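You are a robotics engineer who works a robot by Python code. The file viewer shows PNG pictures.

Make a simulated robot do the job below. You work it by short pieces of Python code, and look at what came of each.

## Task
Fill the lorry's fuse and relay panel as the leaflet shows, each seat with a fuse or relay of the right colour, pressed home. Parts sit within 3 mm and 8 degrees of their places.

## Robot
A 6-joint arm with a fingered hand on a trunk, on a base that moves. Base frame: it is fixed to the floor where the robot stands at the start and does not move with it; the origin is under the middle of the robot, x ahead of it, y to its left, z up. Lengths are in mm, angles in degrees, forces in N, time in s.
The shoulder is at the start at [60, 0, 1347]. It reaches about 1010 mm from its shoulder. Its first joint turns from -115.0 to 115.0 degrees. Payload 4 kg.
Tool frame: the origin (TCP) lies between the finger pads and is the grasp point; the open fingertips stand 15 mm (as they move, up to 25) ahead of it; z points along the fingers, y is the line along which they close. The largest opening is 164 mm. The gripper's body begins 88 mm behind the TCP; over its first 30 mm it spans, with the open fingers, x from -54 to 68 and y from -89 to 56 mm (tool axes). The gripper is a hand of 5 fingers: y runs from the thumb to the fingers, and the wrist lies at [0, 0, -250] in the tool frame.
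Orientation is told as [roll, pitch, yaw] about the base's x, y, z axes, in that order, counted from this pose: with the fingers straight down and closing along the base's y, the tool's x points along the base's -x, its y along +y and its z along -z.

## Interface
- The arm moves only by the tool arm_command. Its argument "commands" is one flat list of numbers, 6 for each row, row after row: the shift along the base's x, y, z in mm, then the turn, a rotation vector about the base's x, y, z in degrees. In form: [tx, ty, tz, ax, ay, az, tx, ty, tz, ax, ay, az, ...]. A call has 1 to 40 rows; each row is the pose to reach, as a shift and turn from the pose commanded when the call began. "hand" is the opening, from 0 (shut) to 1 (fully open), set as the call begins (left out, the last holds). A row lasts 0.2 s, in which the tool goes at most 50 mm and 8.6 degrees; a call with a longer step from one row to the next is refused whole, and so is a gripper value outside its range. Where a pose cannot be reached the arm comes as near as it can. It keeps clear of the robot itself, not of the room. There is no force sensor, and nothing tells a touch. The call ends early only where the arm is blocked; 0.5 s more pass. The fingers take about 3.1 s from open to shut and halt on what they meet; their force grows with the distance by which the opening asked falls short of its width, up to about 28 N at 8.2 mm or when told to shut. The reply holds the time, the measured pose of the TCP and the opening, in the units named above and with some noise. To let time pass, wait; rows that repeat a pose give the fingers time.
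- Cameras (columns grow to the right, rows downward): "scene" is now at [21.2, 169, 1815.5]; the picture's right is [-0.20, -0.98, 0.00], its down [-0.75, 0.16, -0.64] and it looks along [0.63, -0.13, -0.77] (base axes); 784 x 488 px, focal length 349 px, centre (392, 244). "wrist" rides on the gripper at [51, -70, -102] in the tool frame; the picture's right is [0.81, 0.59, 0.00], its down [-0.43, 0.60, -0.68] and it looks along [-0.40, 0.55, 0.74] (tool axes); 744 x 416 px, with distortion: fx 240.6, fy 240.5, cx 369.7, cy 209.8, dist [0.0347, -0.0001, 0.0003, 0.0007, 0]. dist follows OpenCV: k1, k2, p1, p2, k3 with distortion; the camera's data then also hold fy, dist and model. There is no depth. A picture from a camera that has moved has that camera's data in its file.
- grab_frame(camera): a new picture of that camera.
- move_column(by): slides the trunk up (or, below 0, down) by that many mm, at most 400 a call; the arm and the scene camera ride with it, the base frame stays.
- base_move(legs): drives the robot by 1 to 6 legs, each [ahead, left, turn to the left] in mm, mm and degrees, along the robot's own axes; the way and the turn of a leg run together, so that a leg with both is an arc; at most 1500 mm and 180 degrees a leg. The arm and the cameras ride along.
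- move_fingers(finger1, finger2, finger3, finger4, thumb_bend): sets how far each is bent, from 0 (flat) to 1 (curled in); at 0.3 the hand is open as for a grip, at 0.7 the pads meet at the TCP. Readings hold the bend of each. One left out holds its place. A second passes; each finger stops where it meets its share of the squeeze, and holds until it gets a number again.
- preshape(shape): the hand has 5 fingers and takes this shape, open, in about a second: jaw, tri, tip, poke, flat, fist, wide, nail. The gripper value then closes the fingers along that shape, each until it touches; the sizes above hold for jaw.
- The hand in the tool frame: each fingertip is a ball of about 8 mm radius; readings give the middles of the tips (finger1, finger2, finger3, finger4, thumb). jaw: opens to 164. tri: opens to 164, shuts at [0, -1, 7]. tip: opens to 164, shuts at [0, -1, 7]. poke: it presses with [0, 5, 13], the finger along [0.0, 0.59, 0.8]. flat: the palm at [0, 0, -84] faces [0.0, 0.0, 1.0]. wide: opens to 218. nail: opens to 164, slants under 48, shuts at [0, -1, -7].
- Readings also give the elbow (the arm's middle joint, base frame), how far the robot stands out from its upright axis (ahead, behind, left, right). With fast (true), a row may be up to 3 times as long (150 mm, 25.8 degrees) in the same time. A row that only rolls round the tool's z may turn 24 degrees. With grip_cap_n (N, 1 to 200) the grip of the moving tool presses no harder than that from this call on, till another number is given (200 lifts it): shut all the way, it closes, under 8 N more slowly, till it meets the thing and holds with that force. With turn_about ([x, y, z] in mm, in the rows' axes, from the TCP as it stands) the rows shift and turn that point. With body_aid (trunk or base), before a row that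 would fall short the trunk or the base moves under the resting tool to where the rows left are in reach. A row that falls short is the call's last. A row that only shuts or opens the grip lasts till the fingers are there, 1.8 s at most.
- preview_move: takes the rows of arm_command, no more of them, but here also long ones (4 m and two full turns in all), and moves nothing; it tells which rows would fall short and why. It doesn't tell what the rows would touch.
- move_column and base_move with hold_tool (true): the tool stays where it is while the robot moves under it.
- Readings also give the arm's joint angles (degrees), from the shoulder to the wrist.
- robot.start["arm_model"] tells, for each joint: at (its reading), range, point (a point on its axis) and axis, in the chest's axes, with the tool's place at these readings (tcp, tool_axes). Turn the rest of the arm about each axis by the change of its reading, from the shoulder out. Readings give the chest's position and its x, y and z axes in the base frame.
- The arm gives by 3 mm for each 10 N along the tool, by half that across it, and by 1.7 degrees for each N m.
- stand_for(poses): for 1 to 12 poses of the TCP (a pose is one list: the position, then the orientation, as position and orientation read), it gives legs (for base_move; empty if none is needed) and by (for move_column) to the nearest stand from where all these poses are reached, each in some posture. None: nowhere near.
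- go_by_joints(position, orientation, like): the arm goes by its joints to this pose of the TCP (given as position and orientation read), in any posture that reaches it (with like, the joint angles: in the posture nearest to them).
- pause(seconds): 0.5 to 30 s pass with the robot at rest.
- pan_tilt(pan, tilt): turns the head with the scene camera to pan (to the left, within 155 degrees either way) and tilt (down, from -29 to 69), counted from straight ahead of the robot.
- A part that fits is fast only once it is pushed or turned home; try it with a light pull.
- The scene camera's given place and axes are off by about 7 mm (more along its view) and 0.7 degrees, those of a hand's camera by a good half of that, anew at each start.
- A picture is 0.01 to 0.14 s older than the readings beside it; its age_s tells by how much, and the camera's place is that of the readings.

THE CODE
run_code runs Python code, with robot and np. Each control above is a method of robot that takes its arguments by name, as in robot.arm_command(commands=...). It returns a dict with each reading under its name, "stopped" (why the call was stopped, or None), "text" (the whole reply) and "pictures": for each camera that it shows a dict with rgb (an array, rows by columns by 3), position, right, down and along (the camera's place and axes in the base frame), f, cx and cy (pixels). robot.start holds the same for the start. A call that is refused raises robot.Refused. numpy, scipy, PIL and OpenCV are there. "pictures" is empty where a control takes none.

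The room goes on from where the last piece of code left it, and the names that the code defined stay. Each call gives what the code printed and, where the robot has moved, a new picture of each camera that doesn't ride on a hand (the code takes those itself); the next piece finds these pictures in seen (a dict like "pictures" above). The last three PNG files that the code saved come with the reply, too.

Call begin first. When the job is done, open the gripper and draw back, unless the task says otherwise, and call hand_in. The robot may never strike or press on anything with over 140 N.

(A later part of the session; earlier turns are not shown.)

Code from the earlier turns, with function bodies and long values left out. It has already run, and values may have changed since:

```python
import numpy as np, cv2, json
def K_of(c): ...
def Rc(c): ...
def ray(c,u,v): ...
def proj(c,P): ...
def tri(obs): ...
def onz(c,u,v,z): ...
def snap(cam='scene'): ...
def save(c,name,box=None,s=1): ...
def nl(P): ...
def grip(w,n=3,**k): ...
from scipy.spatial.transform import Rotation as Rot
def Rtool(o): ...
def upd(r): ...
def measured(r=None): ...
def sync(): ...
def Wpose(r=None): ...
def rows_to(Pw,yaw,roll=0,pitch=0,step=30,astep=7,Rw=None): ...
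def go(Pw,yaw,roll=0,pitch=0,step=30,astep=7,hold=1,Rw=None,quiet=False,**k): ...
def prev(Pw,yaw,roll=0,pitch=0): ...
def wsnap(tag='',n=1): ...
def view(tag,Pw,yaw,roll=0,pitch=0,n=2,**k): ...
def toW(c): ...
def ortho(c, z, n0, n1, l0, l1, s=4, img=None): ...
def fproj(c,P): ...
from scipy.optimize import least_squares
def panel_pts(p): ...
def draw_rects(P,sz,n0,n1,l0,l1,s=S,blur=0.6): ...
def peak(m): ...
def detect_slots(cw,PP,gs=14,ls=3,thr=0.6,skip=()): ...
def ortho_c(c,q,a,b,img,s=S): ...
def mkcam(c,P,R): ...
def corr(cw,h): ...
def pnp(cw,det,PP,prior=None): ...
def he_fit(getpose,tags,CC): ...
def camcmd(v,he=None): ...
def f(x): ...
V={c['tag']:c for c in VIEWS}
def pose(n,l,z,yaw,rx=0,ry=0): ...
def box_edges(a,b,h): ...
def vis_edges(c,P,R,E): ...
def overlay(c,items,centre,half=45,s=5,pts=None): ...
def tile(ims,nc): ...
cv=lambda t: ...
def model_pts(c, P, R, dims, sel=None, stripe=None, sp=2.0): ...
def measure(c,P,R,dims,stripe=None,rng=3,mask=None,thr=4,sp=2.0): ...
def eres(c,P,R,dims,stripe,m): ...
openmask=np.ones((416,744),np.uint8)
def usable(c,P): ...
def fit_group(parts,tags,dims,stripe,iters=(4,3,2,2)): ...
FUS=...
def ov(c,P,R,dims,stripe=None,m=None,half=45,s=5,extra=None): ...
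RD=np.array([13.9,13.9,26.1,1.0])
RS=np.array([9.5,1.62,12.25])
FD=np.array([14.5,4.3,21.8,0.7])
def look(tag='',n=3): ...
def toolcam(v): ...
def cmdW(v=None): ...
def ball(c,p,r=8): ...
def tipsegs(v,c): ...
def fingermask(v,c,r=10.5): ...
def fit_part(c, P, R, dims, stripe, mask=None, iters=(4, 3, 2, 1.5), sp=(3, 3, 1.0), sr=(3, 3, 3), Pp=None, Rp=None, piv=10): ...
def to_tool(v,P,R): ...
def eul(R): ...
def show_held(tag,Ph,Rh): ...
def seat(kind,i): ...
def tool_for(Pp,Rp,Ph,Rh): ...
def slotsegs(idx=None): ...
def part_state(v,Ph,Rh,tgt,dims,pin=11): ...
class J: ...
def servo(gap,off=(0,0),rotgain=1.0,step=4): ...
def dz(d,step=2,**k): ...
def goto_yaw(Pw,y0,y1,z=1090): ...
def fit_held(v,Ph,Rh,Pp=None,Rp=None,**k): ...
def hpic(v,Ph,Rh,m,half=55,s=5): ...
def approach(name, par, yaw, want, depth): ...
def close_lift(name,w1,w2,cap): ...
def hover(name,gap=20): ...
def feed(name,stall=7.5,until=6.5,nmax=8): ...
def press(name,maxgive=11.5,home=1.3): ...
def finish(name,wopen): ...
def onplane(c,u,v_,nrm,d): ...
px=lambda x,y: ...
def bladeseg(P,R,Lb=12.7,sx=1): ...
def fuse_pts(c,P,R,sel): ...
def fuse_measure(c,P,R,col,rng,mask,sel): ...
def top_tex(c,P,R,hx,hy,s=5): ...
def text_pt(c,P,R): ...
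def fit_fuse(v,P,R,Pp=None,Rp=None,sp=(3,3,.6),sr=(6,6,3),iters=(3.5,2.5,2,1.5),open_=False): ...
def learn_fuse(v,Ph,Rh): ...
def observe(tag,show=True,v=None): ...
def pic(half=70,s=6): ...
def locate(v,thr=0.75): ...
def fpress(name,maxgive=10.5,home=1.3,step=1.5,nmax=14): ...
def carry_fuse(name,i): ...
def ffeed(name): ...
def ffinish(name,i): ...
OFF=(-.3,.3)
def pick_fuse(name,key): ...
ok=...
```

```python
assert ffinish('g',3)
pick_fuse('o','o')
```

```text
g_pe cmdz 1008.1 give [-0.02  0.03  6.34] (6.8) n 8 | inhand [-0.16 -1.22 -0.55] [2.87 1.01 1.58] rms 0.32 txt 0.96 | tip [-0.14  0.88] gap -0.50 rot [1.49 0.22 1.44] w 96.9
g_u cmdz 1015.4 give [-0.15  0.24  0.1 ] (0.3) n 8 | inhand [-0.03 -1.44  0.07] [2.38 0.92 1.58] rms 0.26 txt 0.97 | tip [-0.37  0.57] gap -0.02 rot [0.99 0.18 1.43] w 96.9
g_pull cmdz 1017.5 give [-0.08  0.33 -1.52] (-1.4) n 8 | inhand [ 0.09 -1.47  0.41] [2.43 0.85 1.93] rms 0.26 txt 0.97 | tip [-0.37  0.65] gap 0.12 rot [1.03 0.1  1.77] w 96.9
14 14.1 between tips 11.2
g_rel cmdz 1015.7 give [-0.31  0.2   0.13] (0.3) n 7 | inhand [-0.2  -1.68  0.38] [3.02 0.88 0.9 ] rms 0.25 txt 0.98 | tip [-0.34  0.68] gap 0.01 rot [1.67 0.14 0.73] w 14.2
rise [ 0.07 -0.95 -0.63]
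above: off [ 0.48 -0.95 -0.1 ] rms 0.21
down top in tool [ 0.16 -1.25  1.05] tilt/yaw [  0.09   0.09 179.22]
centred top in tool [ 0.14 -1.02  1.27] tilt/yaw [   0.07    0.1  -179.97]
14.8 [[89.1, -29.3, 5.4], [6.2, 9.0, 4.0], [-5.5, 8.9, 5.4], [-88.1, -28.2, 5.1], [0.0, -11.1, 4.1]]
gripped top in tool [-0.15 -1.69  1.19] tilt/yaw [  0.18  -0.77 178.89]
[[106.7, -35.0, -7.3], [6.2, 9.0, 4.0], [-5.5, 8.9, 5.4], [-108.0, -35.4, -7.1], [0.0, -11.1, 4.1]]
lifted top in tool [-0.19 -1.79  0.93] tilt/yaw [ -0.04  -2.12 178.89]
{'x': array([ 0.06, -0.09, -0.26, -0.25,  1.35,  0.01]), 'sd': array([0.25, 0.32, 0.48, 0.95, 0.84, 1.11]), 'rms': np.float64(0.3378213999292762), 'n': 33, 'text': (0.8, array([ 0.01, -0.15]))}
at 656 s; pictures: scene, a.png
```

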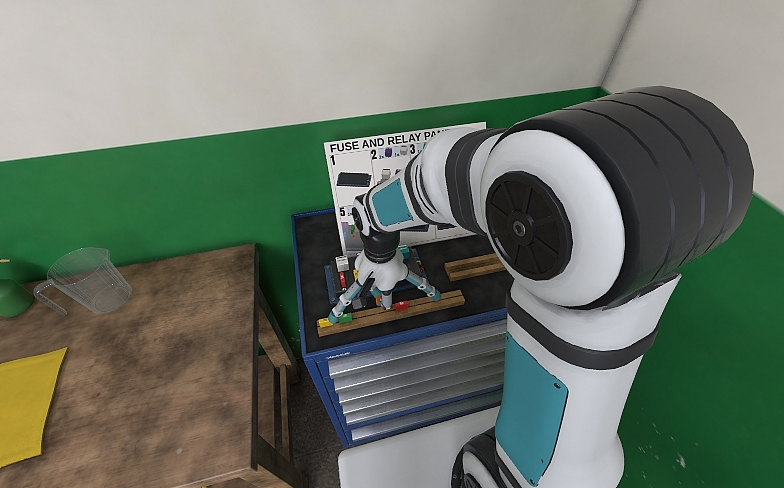

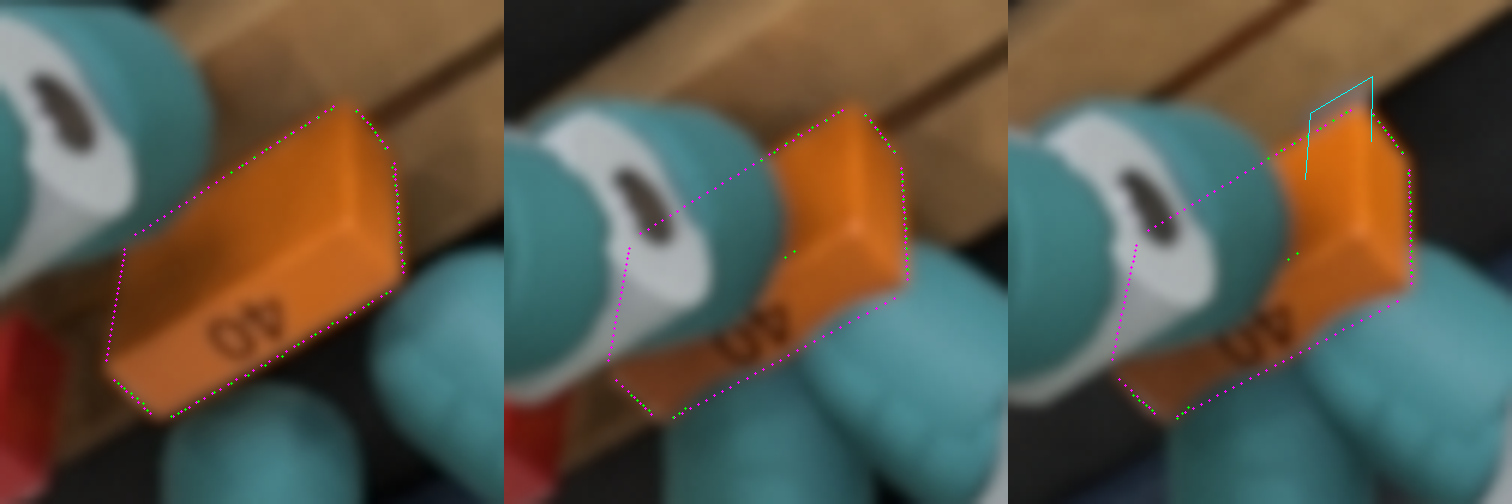

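```python
carry_fuse('o',4)
assert np.abs(J.s['tip'][:2]-OFF).max()<1 and np.abs(J.s['rot']).max()<2
ok=ffeed('o')
if ok: ok=fpress('o')
print(ok,J.v['tips'])
save(pic(60,7),'b.png')
```

```text
o_h cmdz 1043.4 give [-0.11 -0.13 -0.5 ] (0.3) n 8 | inhand [-0.03 -1.76  0.8 ] [ 0.25  1.76 -0.1 ] rms 0.39 txt 0.83 | tip [-0.03 -0.13] gap 26.63 rot [-0.04 -0.42  0.94] w 98.4
o1_ cmdz 1034.8 give [-0.49  0.1  -0.28] (1.4) n 7 | inhand [-0.07 -1.73  0.92] [ 0.14  1.9  -0.18] rms 0.39 txt 0.83 | tip [-0.76  0.53] gap 18.09 rot [-0.08  0.06  0.36] w 98.4
o2_ cmdz 1031.0 give [ 0.03 -0.35 -0.2 ] (-0.2) n 7 | inhand [-0.07 -1.74  0.9 ] [ 0.17  1.87 -0.08] rms 0.39 txt 0.83 | tip [ 0.25 -0.13] gap 14.39 rot [-0.01 -0.01  0.48] w 98.4
o3_ cmdz 1029.8 give [ 0.32 -0.38  0.07] (0.9) n 7 | inhand [-0.08 -1.72  0.91] [0.2  1.88 0.05] rms 0.40 txt 0.83 | tip [-0.02  0.29] gap 13.47 rot [0.   0.02 0.61] w 98.4
o_f0 cmdz 1028.3 give [ 0.06 -0.01 -0.31] (-0.1) n 7 | inhand [ 0.01 -1.82  0.71] [ 0.13  1.8  -0.08] rms 0.39 txt 0.83 | tip [-0.33  0.5 ] gap 11.79 rot [-0.09 -0.05  0.47] w 98.4
o_f1 cmdz 1026.8 give [-0.06  0.08 -0.27] (0.5) n 7 | inhand [ 0.05 -1.86  0.51] [-0.46  1.62  0.04] rms 0.42 txt 0.83 | tip [-0.38  0.19] gap 10.53 rot [-0.72 -0.23  0.62] w 98.4
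o_f2 cmdz 1025.3 give [0.73 0.01 0.07] (1.0) n 7 | inhand [ 0.03 -1.84  0.41] [-0.43  3.13  0.28] rms 0.40 txt 0.83 | tip [-0.45  0.16] gap 9.47 rot [-0.66  1.26  0.85] w 98.4
o_f3 cmdz 1023.8 give [ 0.62 -0.51  0.83] (0.7) n 7 | inhand [-0.08 -1.78  0.49] [0.57 3.01 0.3 ] rms 0.39 txt 0.85 | tip [-0.37  0.32] gap 8.65 rot [0.38 1.11 0.87] w 98.4
o_p0 cmdz 1022.3 give [ 0.54 -0.3   0.6 ] (1.6) n 7 | inhand [ 0.04 -1.9   0.28] [0.03 2.74 0.28] rms 0.41 txt 0.84 | tip [-0.43  0.05] gap 7.13 rot [-0.22  0.88  0.83] w 98.4
o_p1 cmdz 1020.8 give [ 0.61 -0.09  1.27] (0.4) n 7 | inhand [ 0.15 -2.08 -0.11] [0.3  2.46 0.26] rms 0.42 txt 0.84 | tip [-0.34  0.29] gap 6.68 rot [0.12 0.64 0.85] w 98.4
o_p2 cmdz 1019.3 give [ 0.61 -0.03  2.04] (2.7) n 6 | inhand [ 0.13 -2.07 -0.39] [0.22 2.66 0.04] rms 0.42 txt 0.85 | tip [-0.42  0.29] gap 6.23 rot [0.   0.76 0.58] w 98.4
o_p3 cmdz 1017.8 give [0.69 0.04 2.79] (2.8) n 6 | inhand [-0.01 -1.94 -0.38] [0.23 3.02 0.04] rms 0.42 txt 0.87 | tip [-0.4  0.5] gap 5.48 rot [0.03 1.13 0.6 ] w 98.4
o_p4 cmdz 1016.3 give [0.8  0.04 3.48] (3.3) n 6 | inhand [-0.08 -1.91 -0.54] [-0.09  3.42 -0.01] rms 0.43 txt 0.88 | tip [-0.46  0.35] gap 4.84 rot [-0.28  1.52  0.55] w 98.4
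o_p5 cmdz 1014.8 give [0.85 0.03 4.65] (4.4) n 6 | inhand [-0.03 -1.98 -0.73] [-0.07  3.68  0.09] rms 0.41 txt 0.88 | tip [-0.6   0.26] gap 4.69 rot [-0.29  1.75  0.65] w 98.4
o_p6 cmdz 1013.3 give [ 0.9  -0.08  3.62] (3.6) n 6 | inhand [-0.08 -1.96 -0.67] [0.29 3.6  0.08] rms 0.43 txt 0.87 | tip [-0.48  0.38] gap 2.11 rot [0.07 1.7  0.66] w 98.4
o_p7 cmdz 1011.8 give [ 1.   -0.15  4.16] (3.6) n 6 | inhand [ 0.09 -2.17 -1.  ] [0.08 3.71 0.07] rms 0.43 txt 0.88 | tip [-0.61 -0.03] gap 1.48 rot [-0.15  1.81  0.65] w 98.4
o_p8 cmdz 1010.3 give [ 0.46 -0.22  4.47] (5.3) n 6 | inhand [ 0.21 -2.27 -1.31] [0.45 2.56 0.03] rms 0.41 txt 0.87 | tip [-0.61  0.01] gap 0.59 rot [0.19 0.66 0.61] w 98.4
o_p9 cmdz 1008.8 give [ 0.48 -0.29  5.78] (6.6) n 6 | inhand [ 0.16 -2.19 -1.29] [ 0.53  2.76 -0.01] rms 0.42 txt 0.89 | tip [-0.66  0.07] gap 0.38 rot [0.27 0.85 0.57] w 98.4
True [[ 110.   -36.3   -8.6]
 [   6.2    9.     4. ]
 [  -6.3    9.2    4.4]
 [-108.6  -34.8   -8.2]
 [   0.9  -10.3    4.1]]
at 680 s; pictures: scene, a.png, b.png
```

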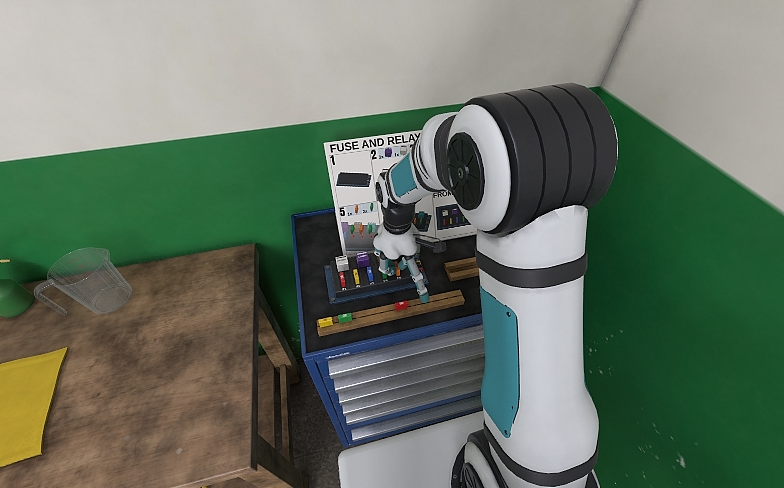

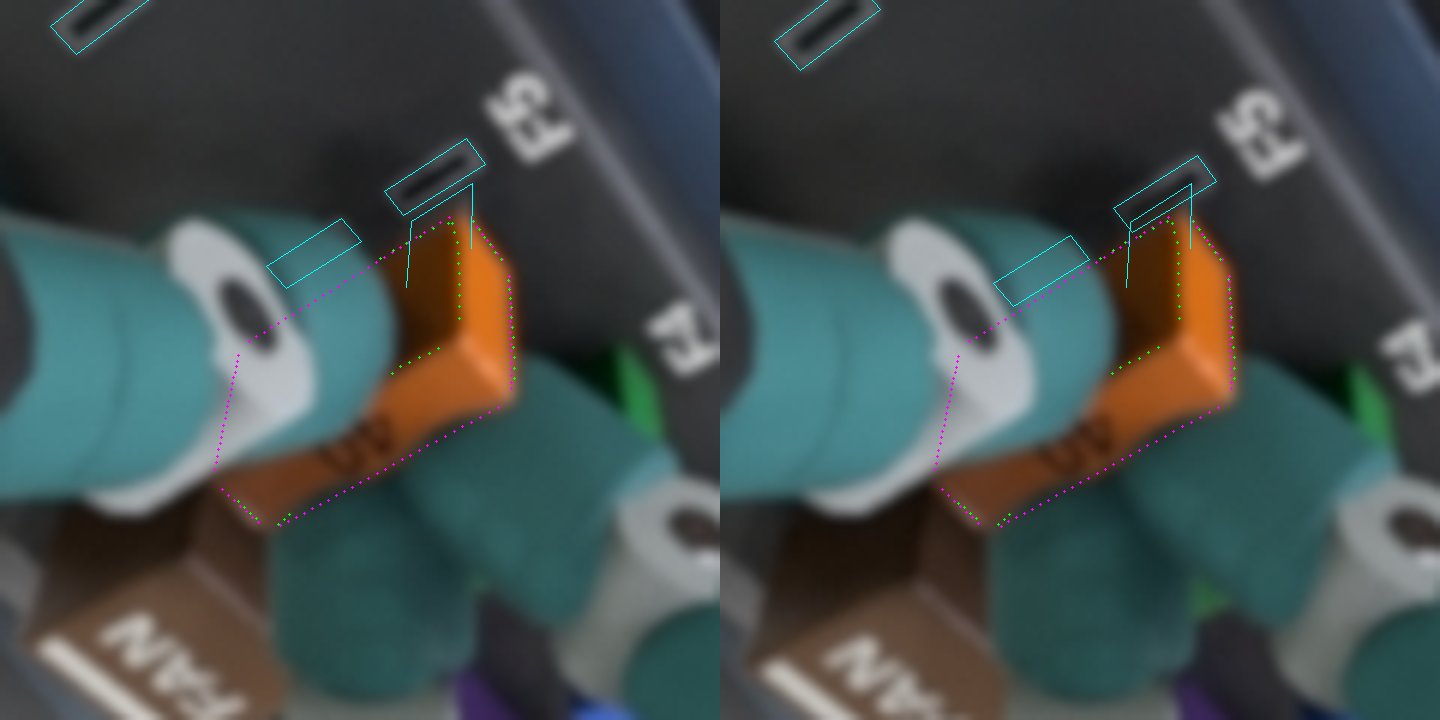

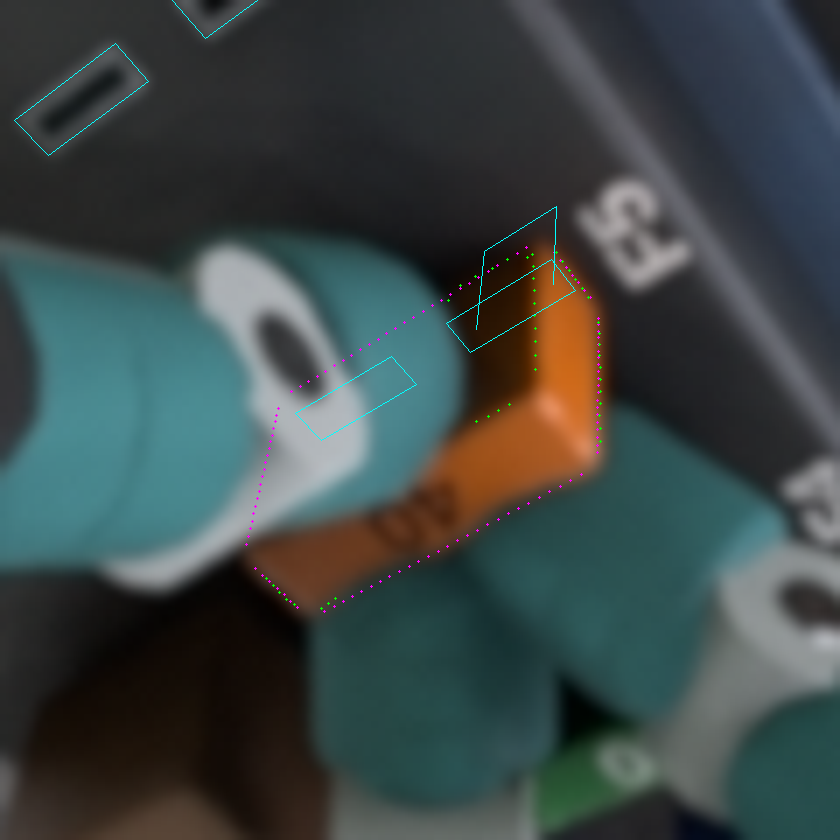

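```python
assert ffinish('o',4)
save(J.last,'b.png')
pick_fuse('h','g1')
```

```text
o_pe cmdz 1007.8 give [ 0.45 -0.36  6.56] (7.3) n 6 | inhand [ 0.17 -2.08 -1.58] [0.26 2.83 0.11] rms 0.40 txt 0.9 | tip [-0.73 -0.06] gap 0.44 rot [-0.02  0.9   0.67] w 99.8
o_u cmdz 1015.4 give [ 0.16 -0.58  0.16] (1.3) n 6 | inhand [ 0.16 -1.75 -0.55] [0.04 2.3  0.07] rms 0.44 txt 0.86 | tip [-0.71 -0.03] gap 0.57 rot [-0.15  0.44  0.66] w 99.8
o_pull cmdz 1017.6 give [-0.04 -0.69 -1.35] (-1.7) n 6 | inhand [-0.06 -1.39  0.33] [0.07 2.38 0.29] rms 0.46 txt 0.85 | tip [-0.7   0.19] gap 0.34 rot [-0.21  0.51  0.85] w 99.8
14 13.7 between tips 11.3
o_rel cmdz 1015.8 give [ 0.14  0.28 -0.2 ] (0.5) n 4 | inhand [ 0.31 -3.22 -0.84] [1.58 1.8  0.59] rms 0.33 txt 0.97 | tip [-0.58  0.35] gap 0.86 rot [ 1.52 -0.08  1.  ] w 13.7
rise [ 0.48 -0.89 -1.24]
above: off [ 0.45 -0.78 -0.02] rms 0.52
down top in tool [-0.45 -0.73  1.46] tilt/yaw [ -0.05   0.1  179.75]
centred top in tool [-0.5  -0.8   1.42] tilt/yaw [ -0.11   0.1  179.62]
8.5 [[90.1, -28.6, 4.8], [6.0, 9.4, 5.6], [-5.9, 8.7, 6.0], [-99.5, -32.7, -0.2], [-1.0, -10.5, 5.9]]
gripped top in tool [-0.85 -1.28  1.65] tilt/yaw [  -2.53   -0.7  -178.68]
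[[108.3, -35.4, -7.2], [6.0, 9.4, 5.6], [-5.5, 9.8, 6.5], [-108.0, -35.2, -5.4], [-1.0, -10.5, 5.9]]
lifted top in tool [-0.9  -1.05  1.4 ] tilt/yaw [  -1.12   -3.45 -178.32]
{'x': array([ 0.14,  0.12, -0.25,  1.49,  2.71, -0.41]), 'sd': array([0.27, 0.34, 0.51, 1.09, 0.91, 1.6 ]), 'rms': np.float64(0.2818320402593703), 'n': 36, 'text': (0.97, array([-0.12, -0.1 ]))}
at 707 s; pictures: scene, b.png, a.png
```

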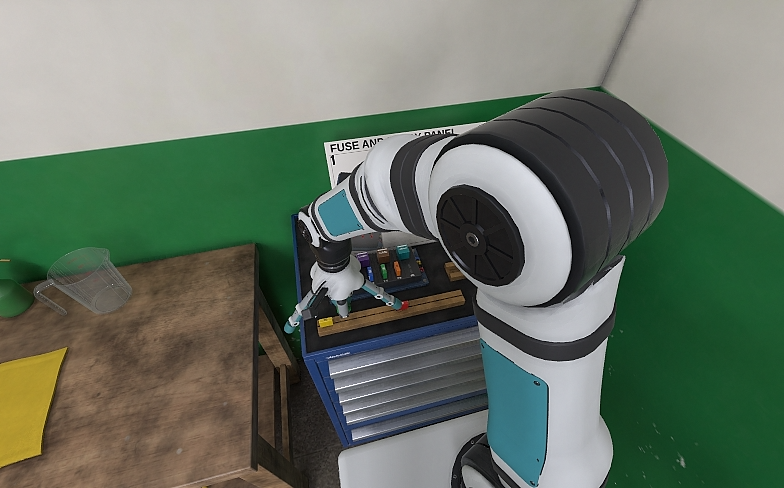

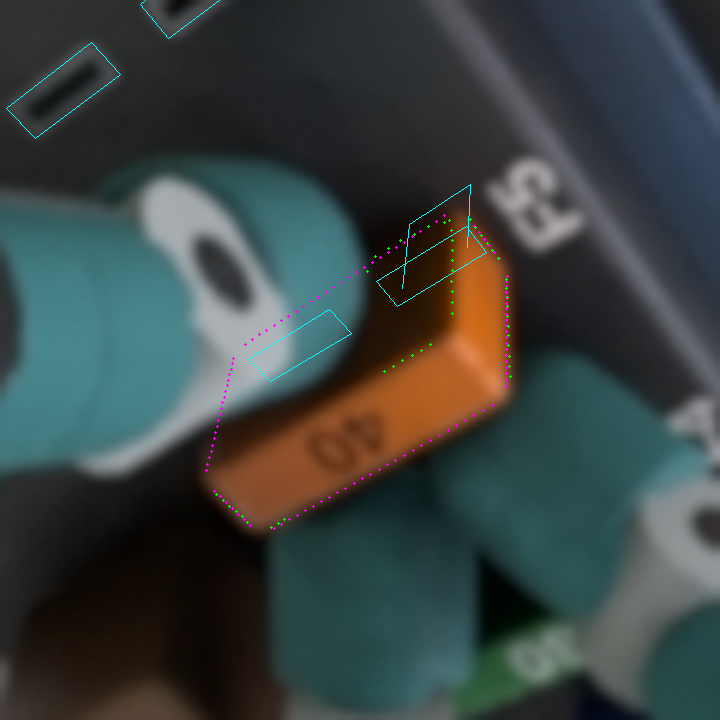

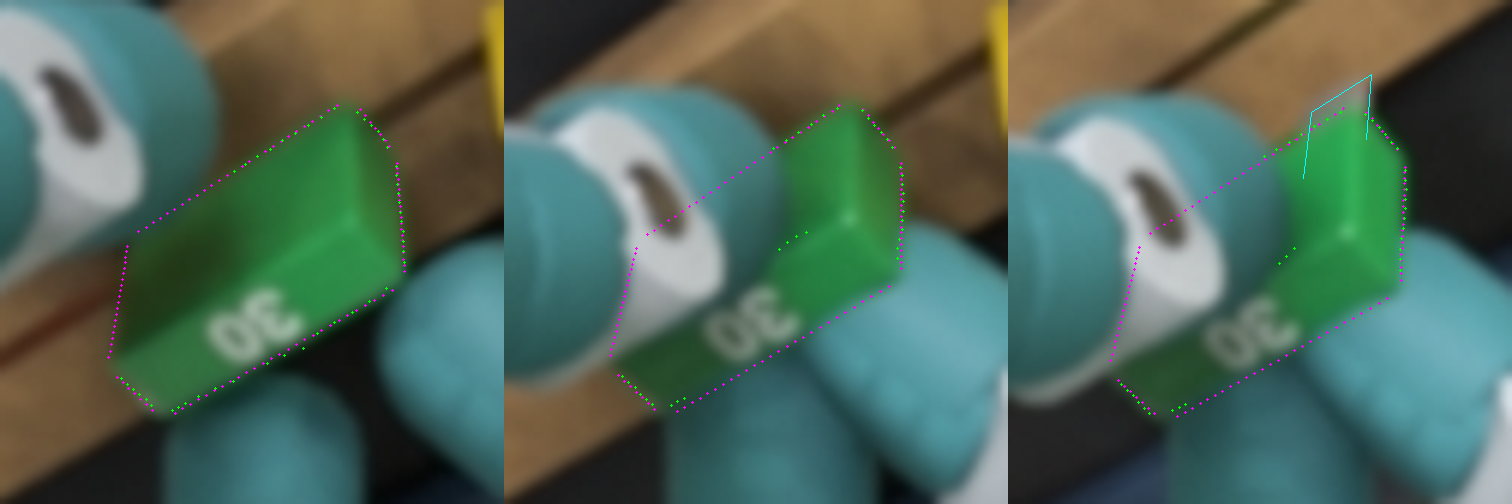

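```python
carry_fuse('h',5); print(J.info)
```

```text
h_h cmdz 1043.9 give [ 0.08 -0.36 -0.62] (-0.6) n 5 | inhand [-0.87 -1.02  1.16] [0.76 3.67 1.04] rms 0.26 txt 0.98 | tip [-0.07 -0.62] gap 26.62 rot [-0.49  0.19 -0.61] w 99.4
h1_ cmdz 1035.2 give [ 0.17  0.19 -0.71] (0.8) n 5 | inhand [-0.87 -0.99  1.15] [0.68 3.71 1.12] rms 0.25 txt 0.98 | tip [-0.24  0.77] gap 17.92 rot [-0.39  0.12 -0.39] w 99.4
h2_ cmdz 1031.6 give [-0.18  0.42 -0.51] (0.9) n 4 | inhand [-0.9  -1.04  1.2 ] [0.52 3.89 0.84] rms 0.26 txt 0.98 | tip [-0.73  0.46] gap 14.45 rot [-0.3   0.27 -0.23] w 99.4
{'n': 4, 'rms': 0.06, 'd': array([-0.18,  0.42, -0.51, -0.16, -0.01,  0.13]), 'dm': array([-0.14, -0.35,  0.9 ]), 'idx': [30, 31, 32, 33]}
at 716 s; pictures: scene, a.png
```

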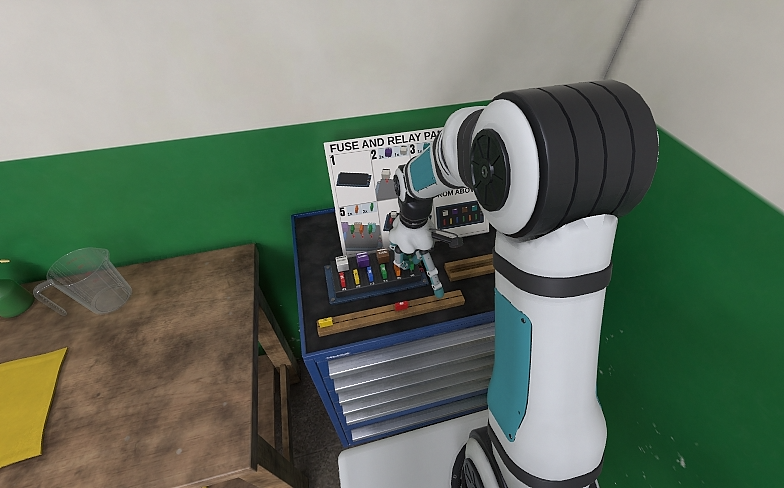

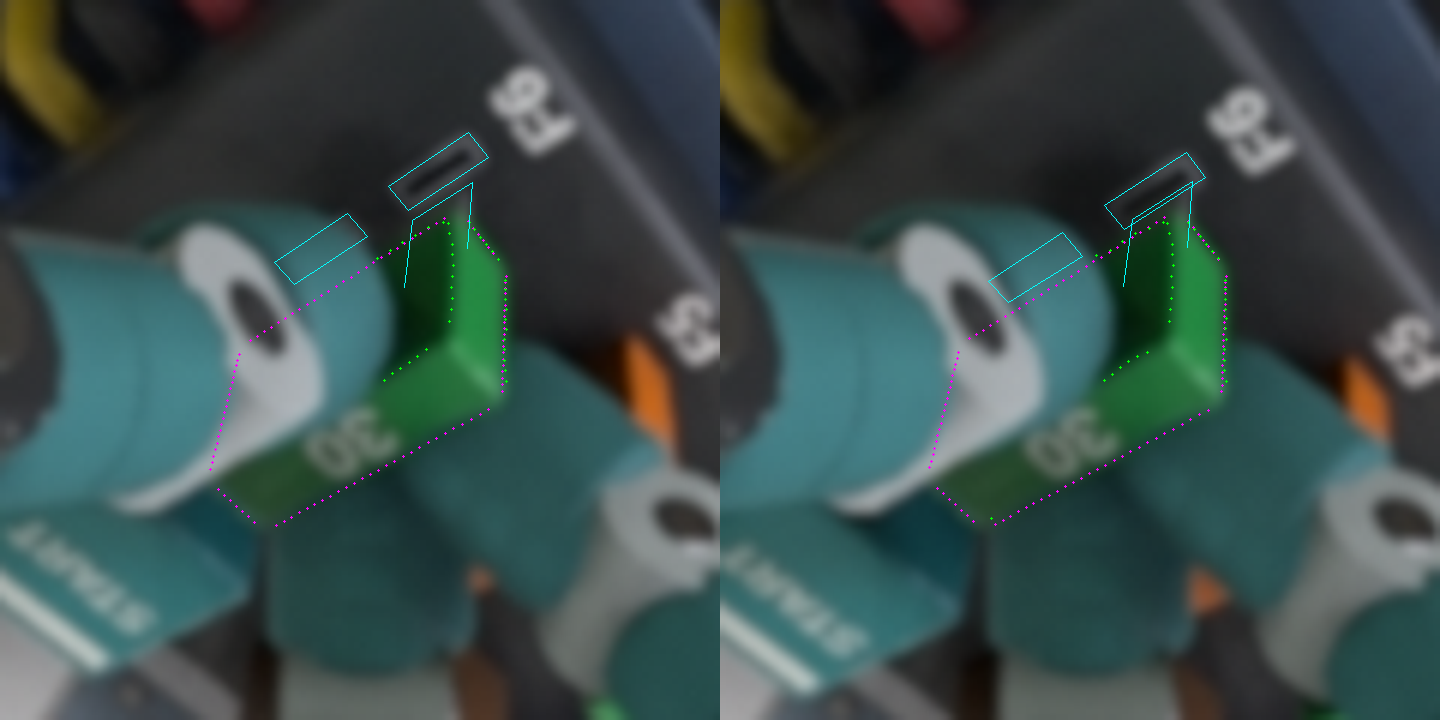

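```python
ok=ffeed('h')
if ok: ok=fpress('h')
print(ok,J.v['tips'])
save(pic(60,7),'b.png')
```

```text
h3_ cmdz 1030.4 give [ 0.24  0.49 -0.2 ] (0.8) n 4 | inhand [-0.91 -1.05  1.2 ] [0.56 3.88 0.67] rms 0.23 txt 0.98 | tip [0.14 0.41] gap 13.50 rot [-0.22  0.24 -0.4 ] w 99.4
h_f0 cmdz 1028.9 give [ 0.    0.56 -0.47] (-0.8) n 4 | inhand [-0.65 -1.33  0.71] [0.92 3.38 0.96] rms 0.25 txt 0.98 | tip [-0.1  0.4] gap 12.21 rot [ 0.1  -0.25 -0.12] w 99.4
h_f1 cmdz 1027.4 give [0.85 0.56 0.01] (-0.0) n 4 | inhand [-0.62 -1.37  0.63] [0.92 3.69 1.04] rms 0.23 txt 0.98 | tip [0.56 0.38] gap 11.27 rot [ 0.13  0.02 -0.03] w 99.4
h_f2 cmdz 1025.9 give [0.67 0.78 0.27] (0.9) n 4 | inhand [-0.65 -1.19  0.65] [0.98 3.89 2.09] rms 0.22 txt 0.98 | tip [0.27 0.79] gap 10.00 rot [0.16 0.26 1.08] w 99.4
h_f3 cmdz 1024.4 give [0.65 1.05 0.73] (0.2) n 4 | inhand [-0.78 -0.97  0.79] [0.66 4.29 1.89] rms 0.24 txt 0.98 | tip [0.14 1.15] gap 8.83 rot [-0.05  0.68  0.88] w 99.4
h_f4 cmdz 1022.9 give [0.38 0.74 1.25] (1.8) n 4 | inhand [-0.87 -0.88  0.84] [0.65 4.31 1.85] rms 0.22 txt 0.98 | tip [-0.05  0.84] gap 7.81 rot [-0.19  0.7   0.8 ] w 99.4
h_p0 cmdz 1021.4 give [0.73 0.49 0.61] (1.1) n 4 | inhand [-0.74 -1.06  0.64] [1.68 4.34 2.25] rms 0.26 txt 0.98 | tip [0.13 1.1 ] gap 5.87 rot [0.96 0.73 1.29] w 99.4
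h_p1 cmdz 1019.9 give [0.69 0.67 1.65] (1.6) n 4 | inhand [-0.73 -1.05  0.45] [1.35 4.54 2.34] rms 0.27 txt 0.98 | tip [-0.05  1.04] gap 5.60 rot [0.55 0.94 1.33] w 99.4
h_p2 cmdz 1018.4 give [0.71 0.89 2.83] (2.8) n 4 | inhand [-0.86 -0.89  0.57] [1.06 4.69 2.1 ] rms 0.28 txt 0.97 | tip [0.04 1.25] gap 5.15 rot [0.26 1.08 1.11] w 99.4
h_p3 cmdz 1016.9 give [0.69 0.43 3.38] (3.9) n 4 | inhand [-0.92 -0.81  0.47] [1.3  4.77 2.18] rms 0.25 txt 0.98 | tip [0.02 0.98] gap 4.32 rot [0.46 1.14 1.14] w 99.4
h_p4 cmdz 1015.4 give [0.82 0.67 4.39] (4.9) n 4 | inhand [-0.81 -0.91  0.19] [0.66 4.83 1.81] rms 0.28 txt 0.98 | tip [0.01 0.77] gap 4.10 rot [-0.16  1.19  0.77] w 99.4
h_p5 cmdz 1013.9 give [0.86 0.56 5.2 ] (6.1) n 3 | inhand [-1.04 -0.68  0.31] [0.75 5.44 1.93] rms 0.26 txt 0.98 | tip [-0.08  0.88] gap 3.30 rot [-0.16  1.81  0.84] w 99.4
h_p6 cmdz 1012.4 give [0.79 0.6  4.47] (5.8) n 3 | inhand [-0.85 -0.93  0.01] [0.48 5.3  1.83] rms 0.25 txt 0.98 | tip [-0.27  0.48] gap 1.36 rot [-0.5   1.65  0.74] w 99.4
h_p7 cmdz 1010.9 give [0.72 0.6  3.97] (4.8) n 3 | inhand [-0.72 -1.   -0.19] [1.01 4.59 2.12] rms 0.26 txt 0.98 | tip [-0.08  0.76] gap -0.45 rot [0.1  0.96 1.08] w 99.4
h_p8 cmdz 1009.4 give [0.63 0.62 5.21] (6.0) n 3 | inhand [-0.81 -0.91 -0.19] [0.78 4.66 2.11] rms 0.24 txt 0.98 | tip [-0.12  0.73] gap -0.70 rot [-0.13  1.04  1.11] w 99.4
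h_p9 cmdz 1007.9 give [0.6  0.64 6.44] (7.3) n 3 | inhand [-0.75 -0.97 -0.56] [0.57 4.54 1.95] rms 0.28 txt 0.98 | tip [-0.16  0.59] gap -0.61 rot [-0.34  0.91  0.93] w 99.4
True [[ 110.6  -36.7   -8. ]
 [   6.     9.4    5.6]
 [  -6.7    9.2    6.9]
 [-110.5  -35.1   -7.9]
 [  -0.5  -10.     3.9]]
at 733 s; pictures: scene, b.png
```

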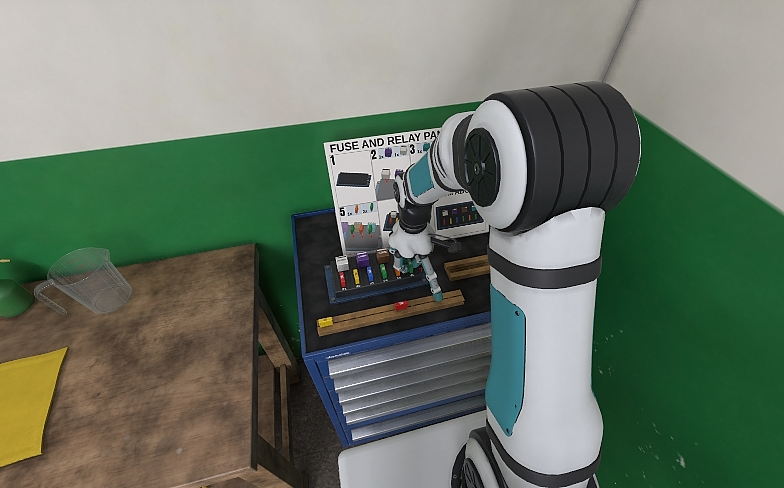

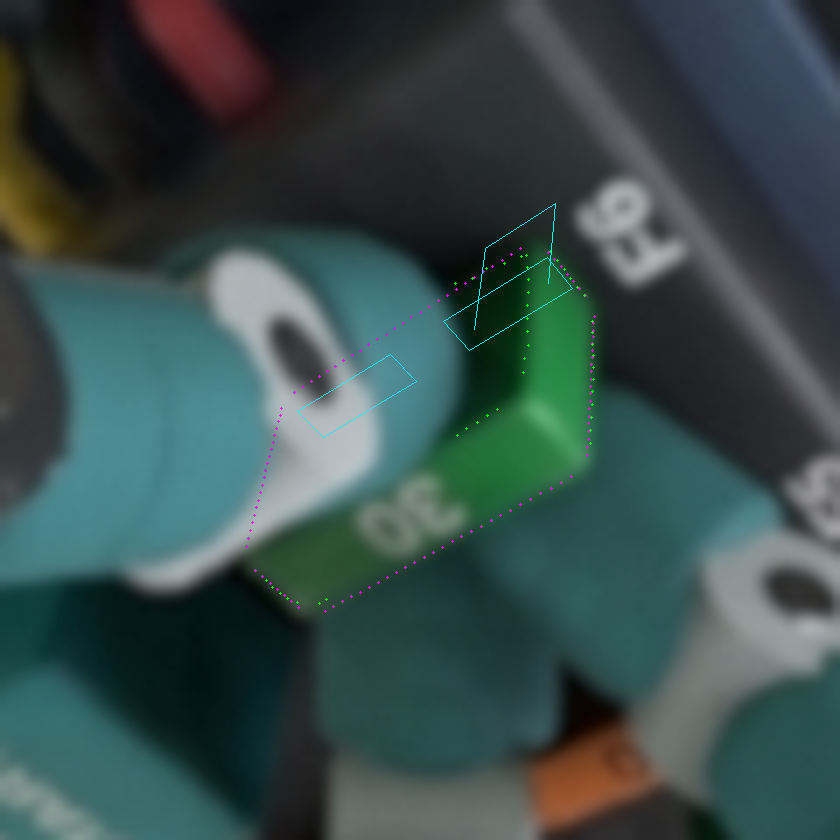

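```python
assert ffinish('h',5)
go([670,-180,1100],-30,quiet=True)
robot.preshape(shape='jaw'); upd(grip(164,n=10))
tags=[]
for k,(P_,y_) in enumerate([([700,-200,1065],0),([700,-130,1065],0),([700,-50,1065],0),([725,-95,1065],-54),([725,-190,1065],-54),([705,-210,1065],-100),([705,-130,1065],-100),([660,-140,1065],-54)]):
    go(P_,y_,quiet=True); v=look('e%d'%k); tags.append(v['tag']); inf=locate(v)[3]; print(k,inf['n'],inf['d'])
save(np.rot90(V['e7']['rgb'],2),'a.png',(224,96,524,356),4)
```

```text
h_pe cmdz 1006.9 give [0.65 0.74 6.98] (7.1) n 3 | inhand [-0.83 -0.95 -0.69] [0.9  4.58 2.03] rms 0.26 txt 0.99 | tip [-0.07  0.94] gap -0.94 rot [0.06 0.98 1.03] w 99.4
h_u cmdz 1014.8 give [0.39 0.68 0.18] (0.9) n 3 | inhand [-0.78 -0.95  0.35] [1.45 4.   1.99] rms 0.23 txt 0.98 | tip [0.02 1.2 ] gap -0.80 rot [0.62 0.39 0.99] w 99.4
h_pull cmdz 1017.0 give [ 0.04  0.38 -0.83] (-0.7) n 3 | inhand [-0.71 -1.05  0.66] [1.71 3.78 2.6 ] rms 0.24 txt 0.97 | tip [-0.26  0.82] gap 0.06 rot [0.66 0.16 1.53] w 99.4
14 14.6 between tips 8.9
17.5 17.5 between tips 12.2
h_rel cmdz 1015.2 give [-0.14  0.2   0.05] (0.3) n 1 | inhand [-0.82 -1.66 -0.5 ] [2.14 3.39 1.75] rms 0.25 txt 0.99 | tip [-0.2  0.5] gap 0.31 rot [ 1.44 -0.2   0.54] w 17.7
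rise [ 0.33 -0.11 -0.51]
0 4 [ 0.73  0.38 -1.01 -0.3  -0.17 -0.16]
1 5 [ 0.57  0.56  0.08 -0.14 -0.09 -0.19]
2 2 [ 0.6  -0.49 -0.43 -0.09 -0.12  0.02]
3 4 [ 0.55 -0.53  0.07 -0.31 -0.08  0.13]
4 5 [ 0.08  0.33 -0.76 -0.31 -0.1   0.16]
5 3 [ 0.18 -0.81 -0.4  -0.08 -0.06 -0.03]
6 5 [ 0.33 -0.27  0.16 -0.02 -0.04 -0.05]
7 6 [ 0.54 -0.76 -0.49 -0.19 -0.07 -0.16]
at 765 s; pictures: scene, a.png
```

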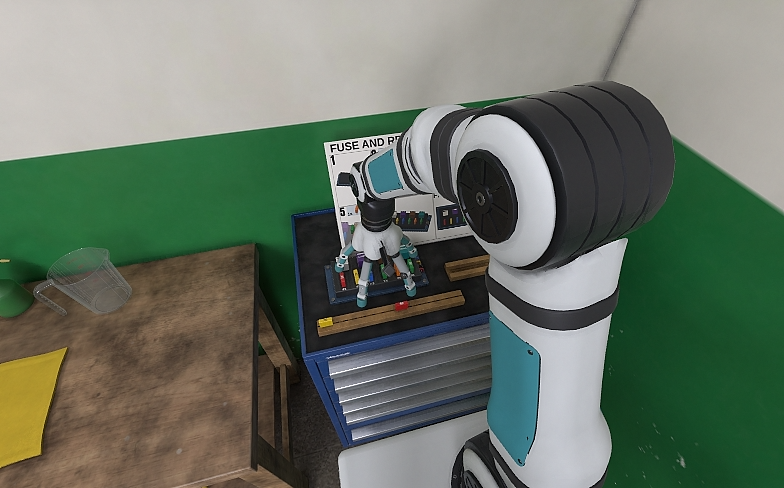

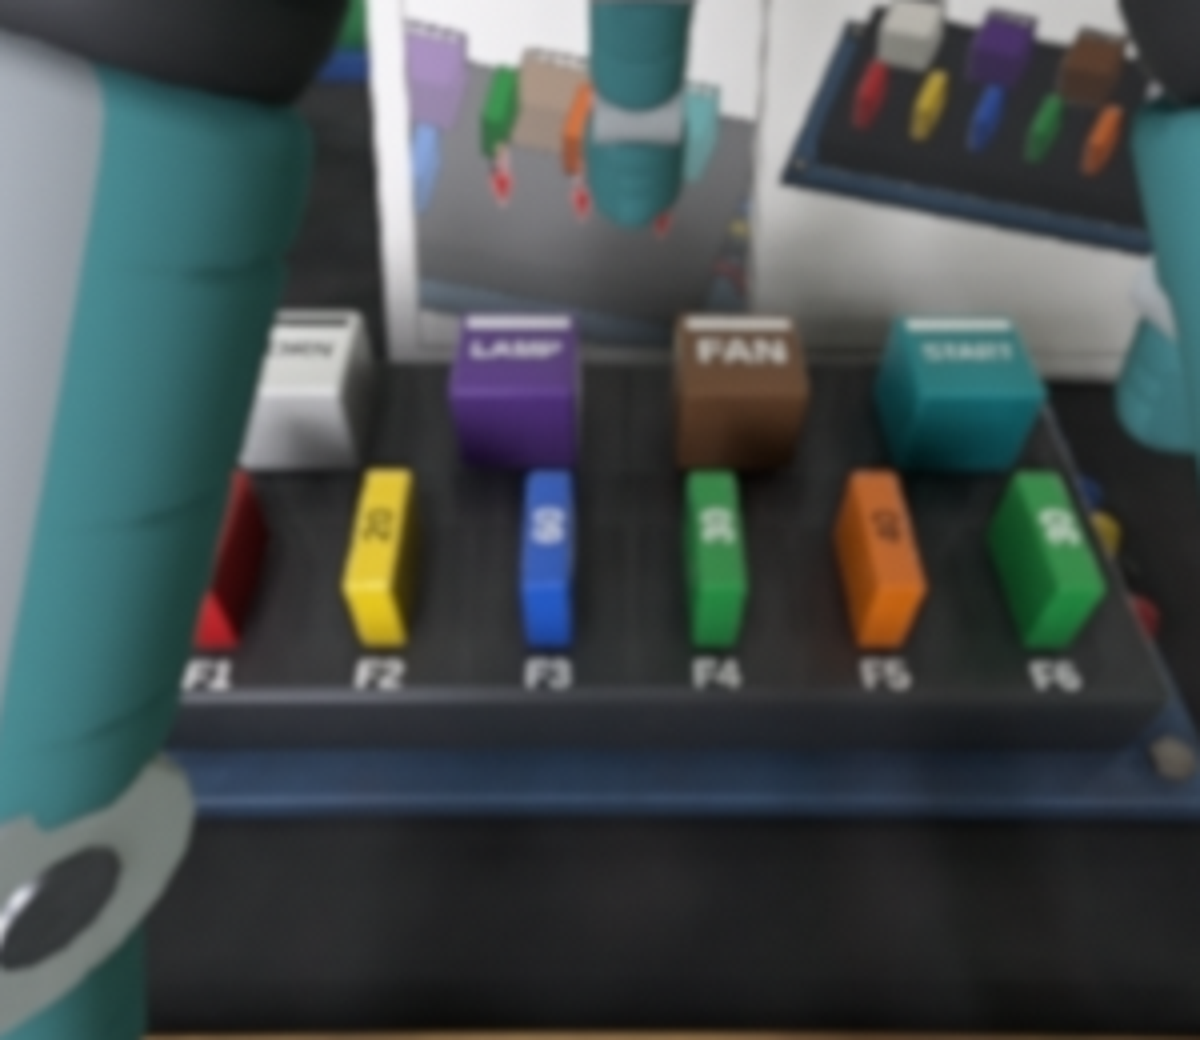

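```python
def check(name,P0,yaw,dims,stripe):
    P0,R0_=pose(*P0,yaw); x=np.zeros(6)
    def un(x):
        Rn=Rot.from_rotvec(x[3:],degrees=True).as_matrix()@R0_; return P0+x[:3]+Rn@[0,0,dims[2]],Rn
    cams=[V[t]['ac'] for t in tags if usable(V[t]['ac'],P0+[0,0,22])]
    for rng in(4,3,2):
        Ms=[measure(c,*un(x),dims,stripe,rng=rng,mask=openmask,sp=2.5) for c in cams]
        o=least_squares(lambda y:np.concatenate([eres(c,*un(y),dims,stripe,m) for c,m in zip(cams,Ms)]),x,loss='soft_l1',f_scale=.5); x=o.x
    print(name,'views',len(cams),'offset mm',x[:3],'turn deg',x[3:],'rms %.2f'%np.sqrt(np.mean(o.fun**2)))
for i,n_ in enumerate(('white','purple','brown','teal')): check('R%d %s'%(i+1,n_),seat('R',i),0,RD,RS)
for i,n_ in enumerate(('red','yellow','blue','green','orange','green')): check('F%d %s'%(i+1,n_),seat('F',i),0,FD,None)
go([620,-300,1130],-40,quiet=True); go([540,-450,1230],-20)
sc=snap(); save(sc,'a.png',(290,110,560,360),4.5)
```

```text
R1 white views 3 offset mm [-0.08  0.62  0.1 ] turn deg [ 0.74  1.49 -0.01] rms 0.54
R2 purple views 5 offset mm [ 0.06 -0.3  -0.05] turn deg [-0.44  0.98 -0.74] rms 0.72
R3 brown views 7 offset mm [-0.3  -0.07 -0.05] turn deg [ 0.28  0.7  -0.87] rms 0.71
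R4 teal views 3 offset mm [-0.22  0.07 -0.2 ] turn deg [ 0.31 -0.39  0.28] rms 0.76
F1 red views 4 offset mm [-0.47 -0.02 -0.08] turn deg [-0.82  1.39 -0.56] rms 0.58
F2 yellow views 5 offset mm [-0.37  0.61  0.92] turn deg [1.83 0.78 0.85] rms 0.51
F3 blue views 6 offset mm [-0.28  0.3   0.27] turn deg [0.71 0.73 0.17] rms 0.48
F4 green views 7 offset mm [-0.32  0.2   0.2 ] turn deg [0.61 0.38 0.34] rms 0.49
F5 orange views 6 offset mm [-0.49  0.36  0.52] turn deg [0.98 0.32 0.31] rms 0.31
F6 green views 5 offset mm [-0.17  0.19  0.04] turn deg [ 0.3  -0.1  -0.08] rms 0.40
at [ 540.44 -451.24 1230.2 ] [ -0.   -0.1 -20.2] w 162.9 q [35.5, -4.9, 0.0, 113.9, 0.1, 70.9, -105.2]
at 769 s; pictures: scene, a.png
```

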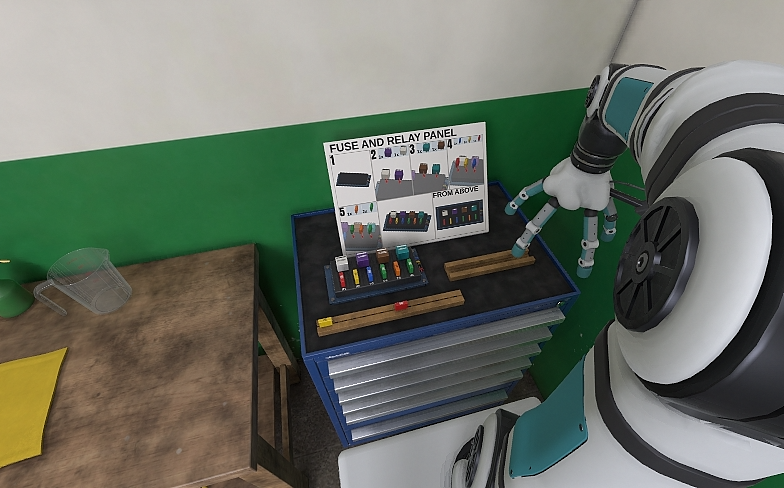

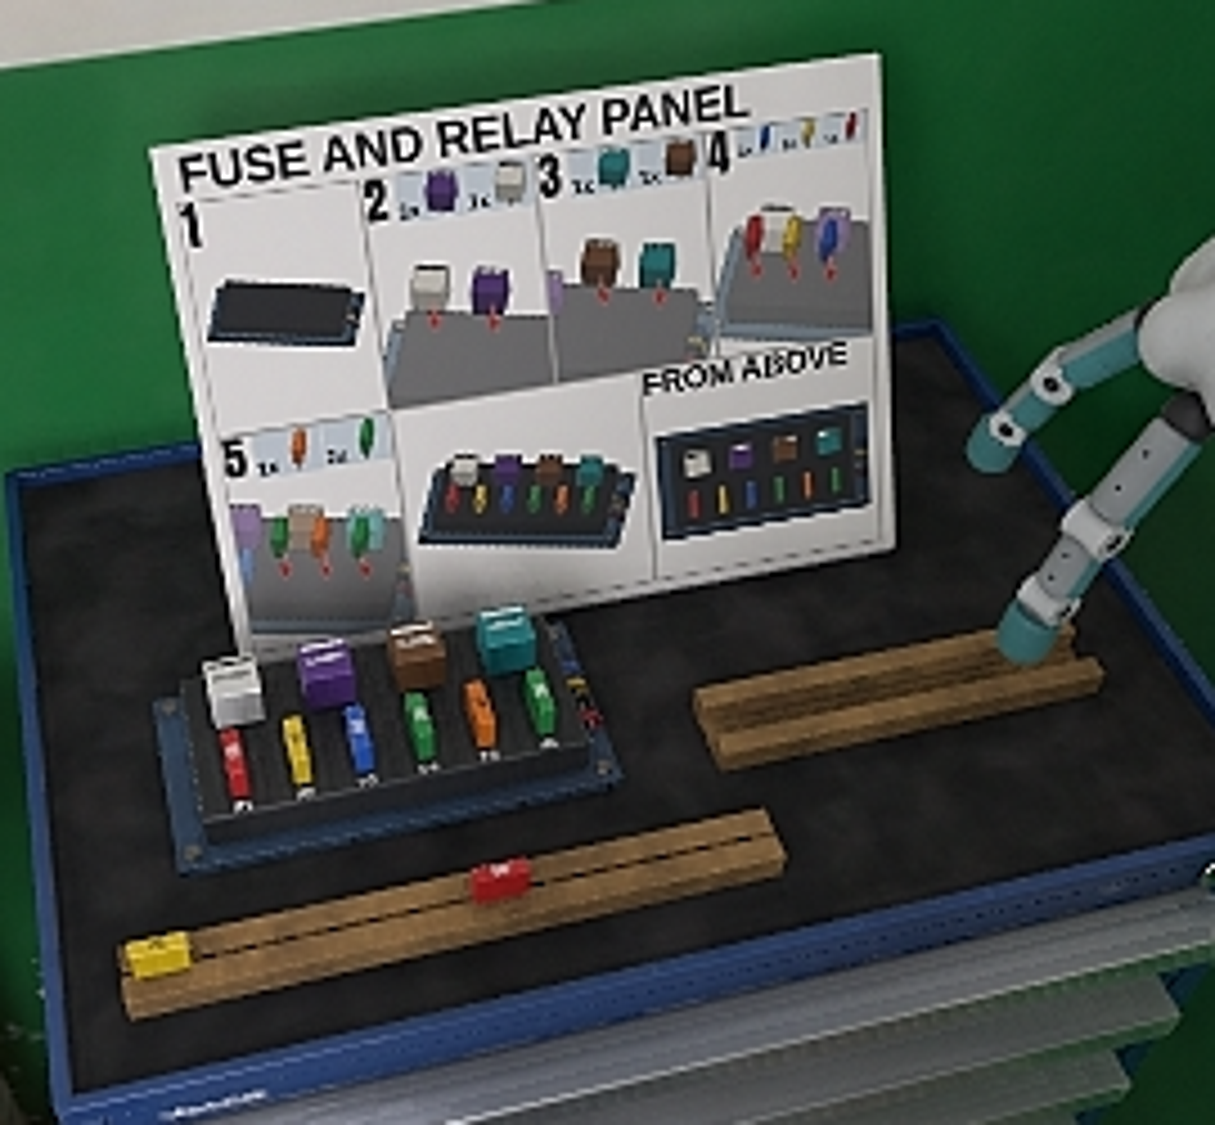

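Request:
hand_in()

```text
Handed in.
```

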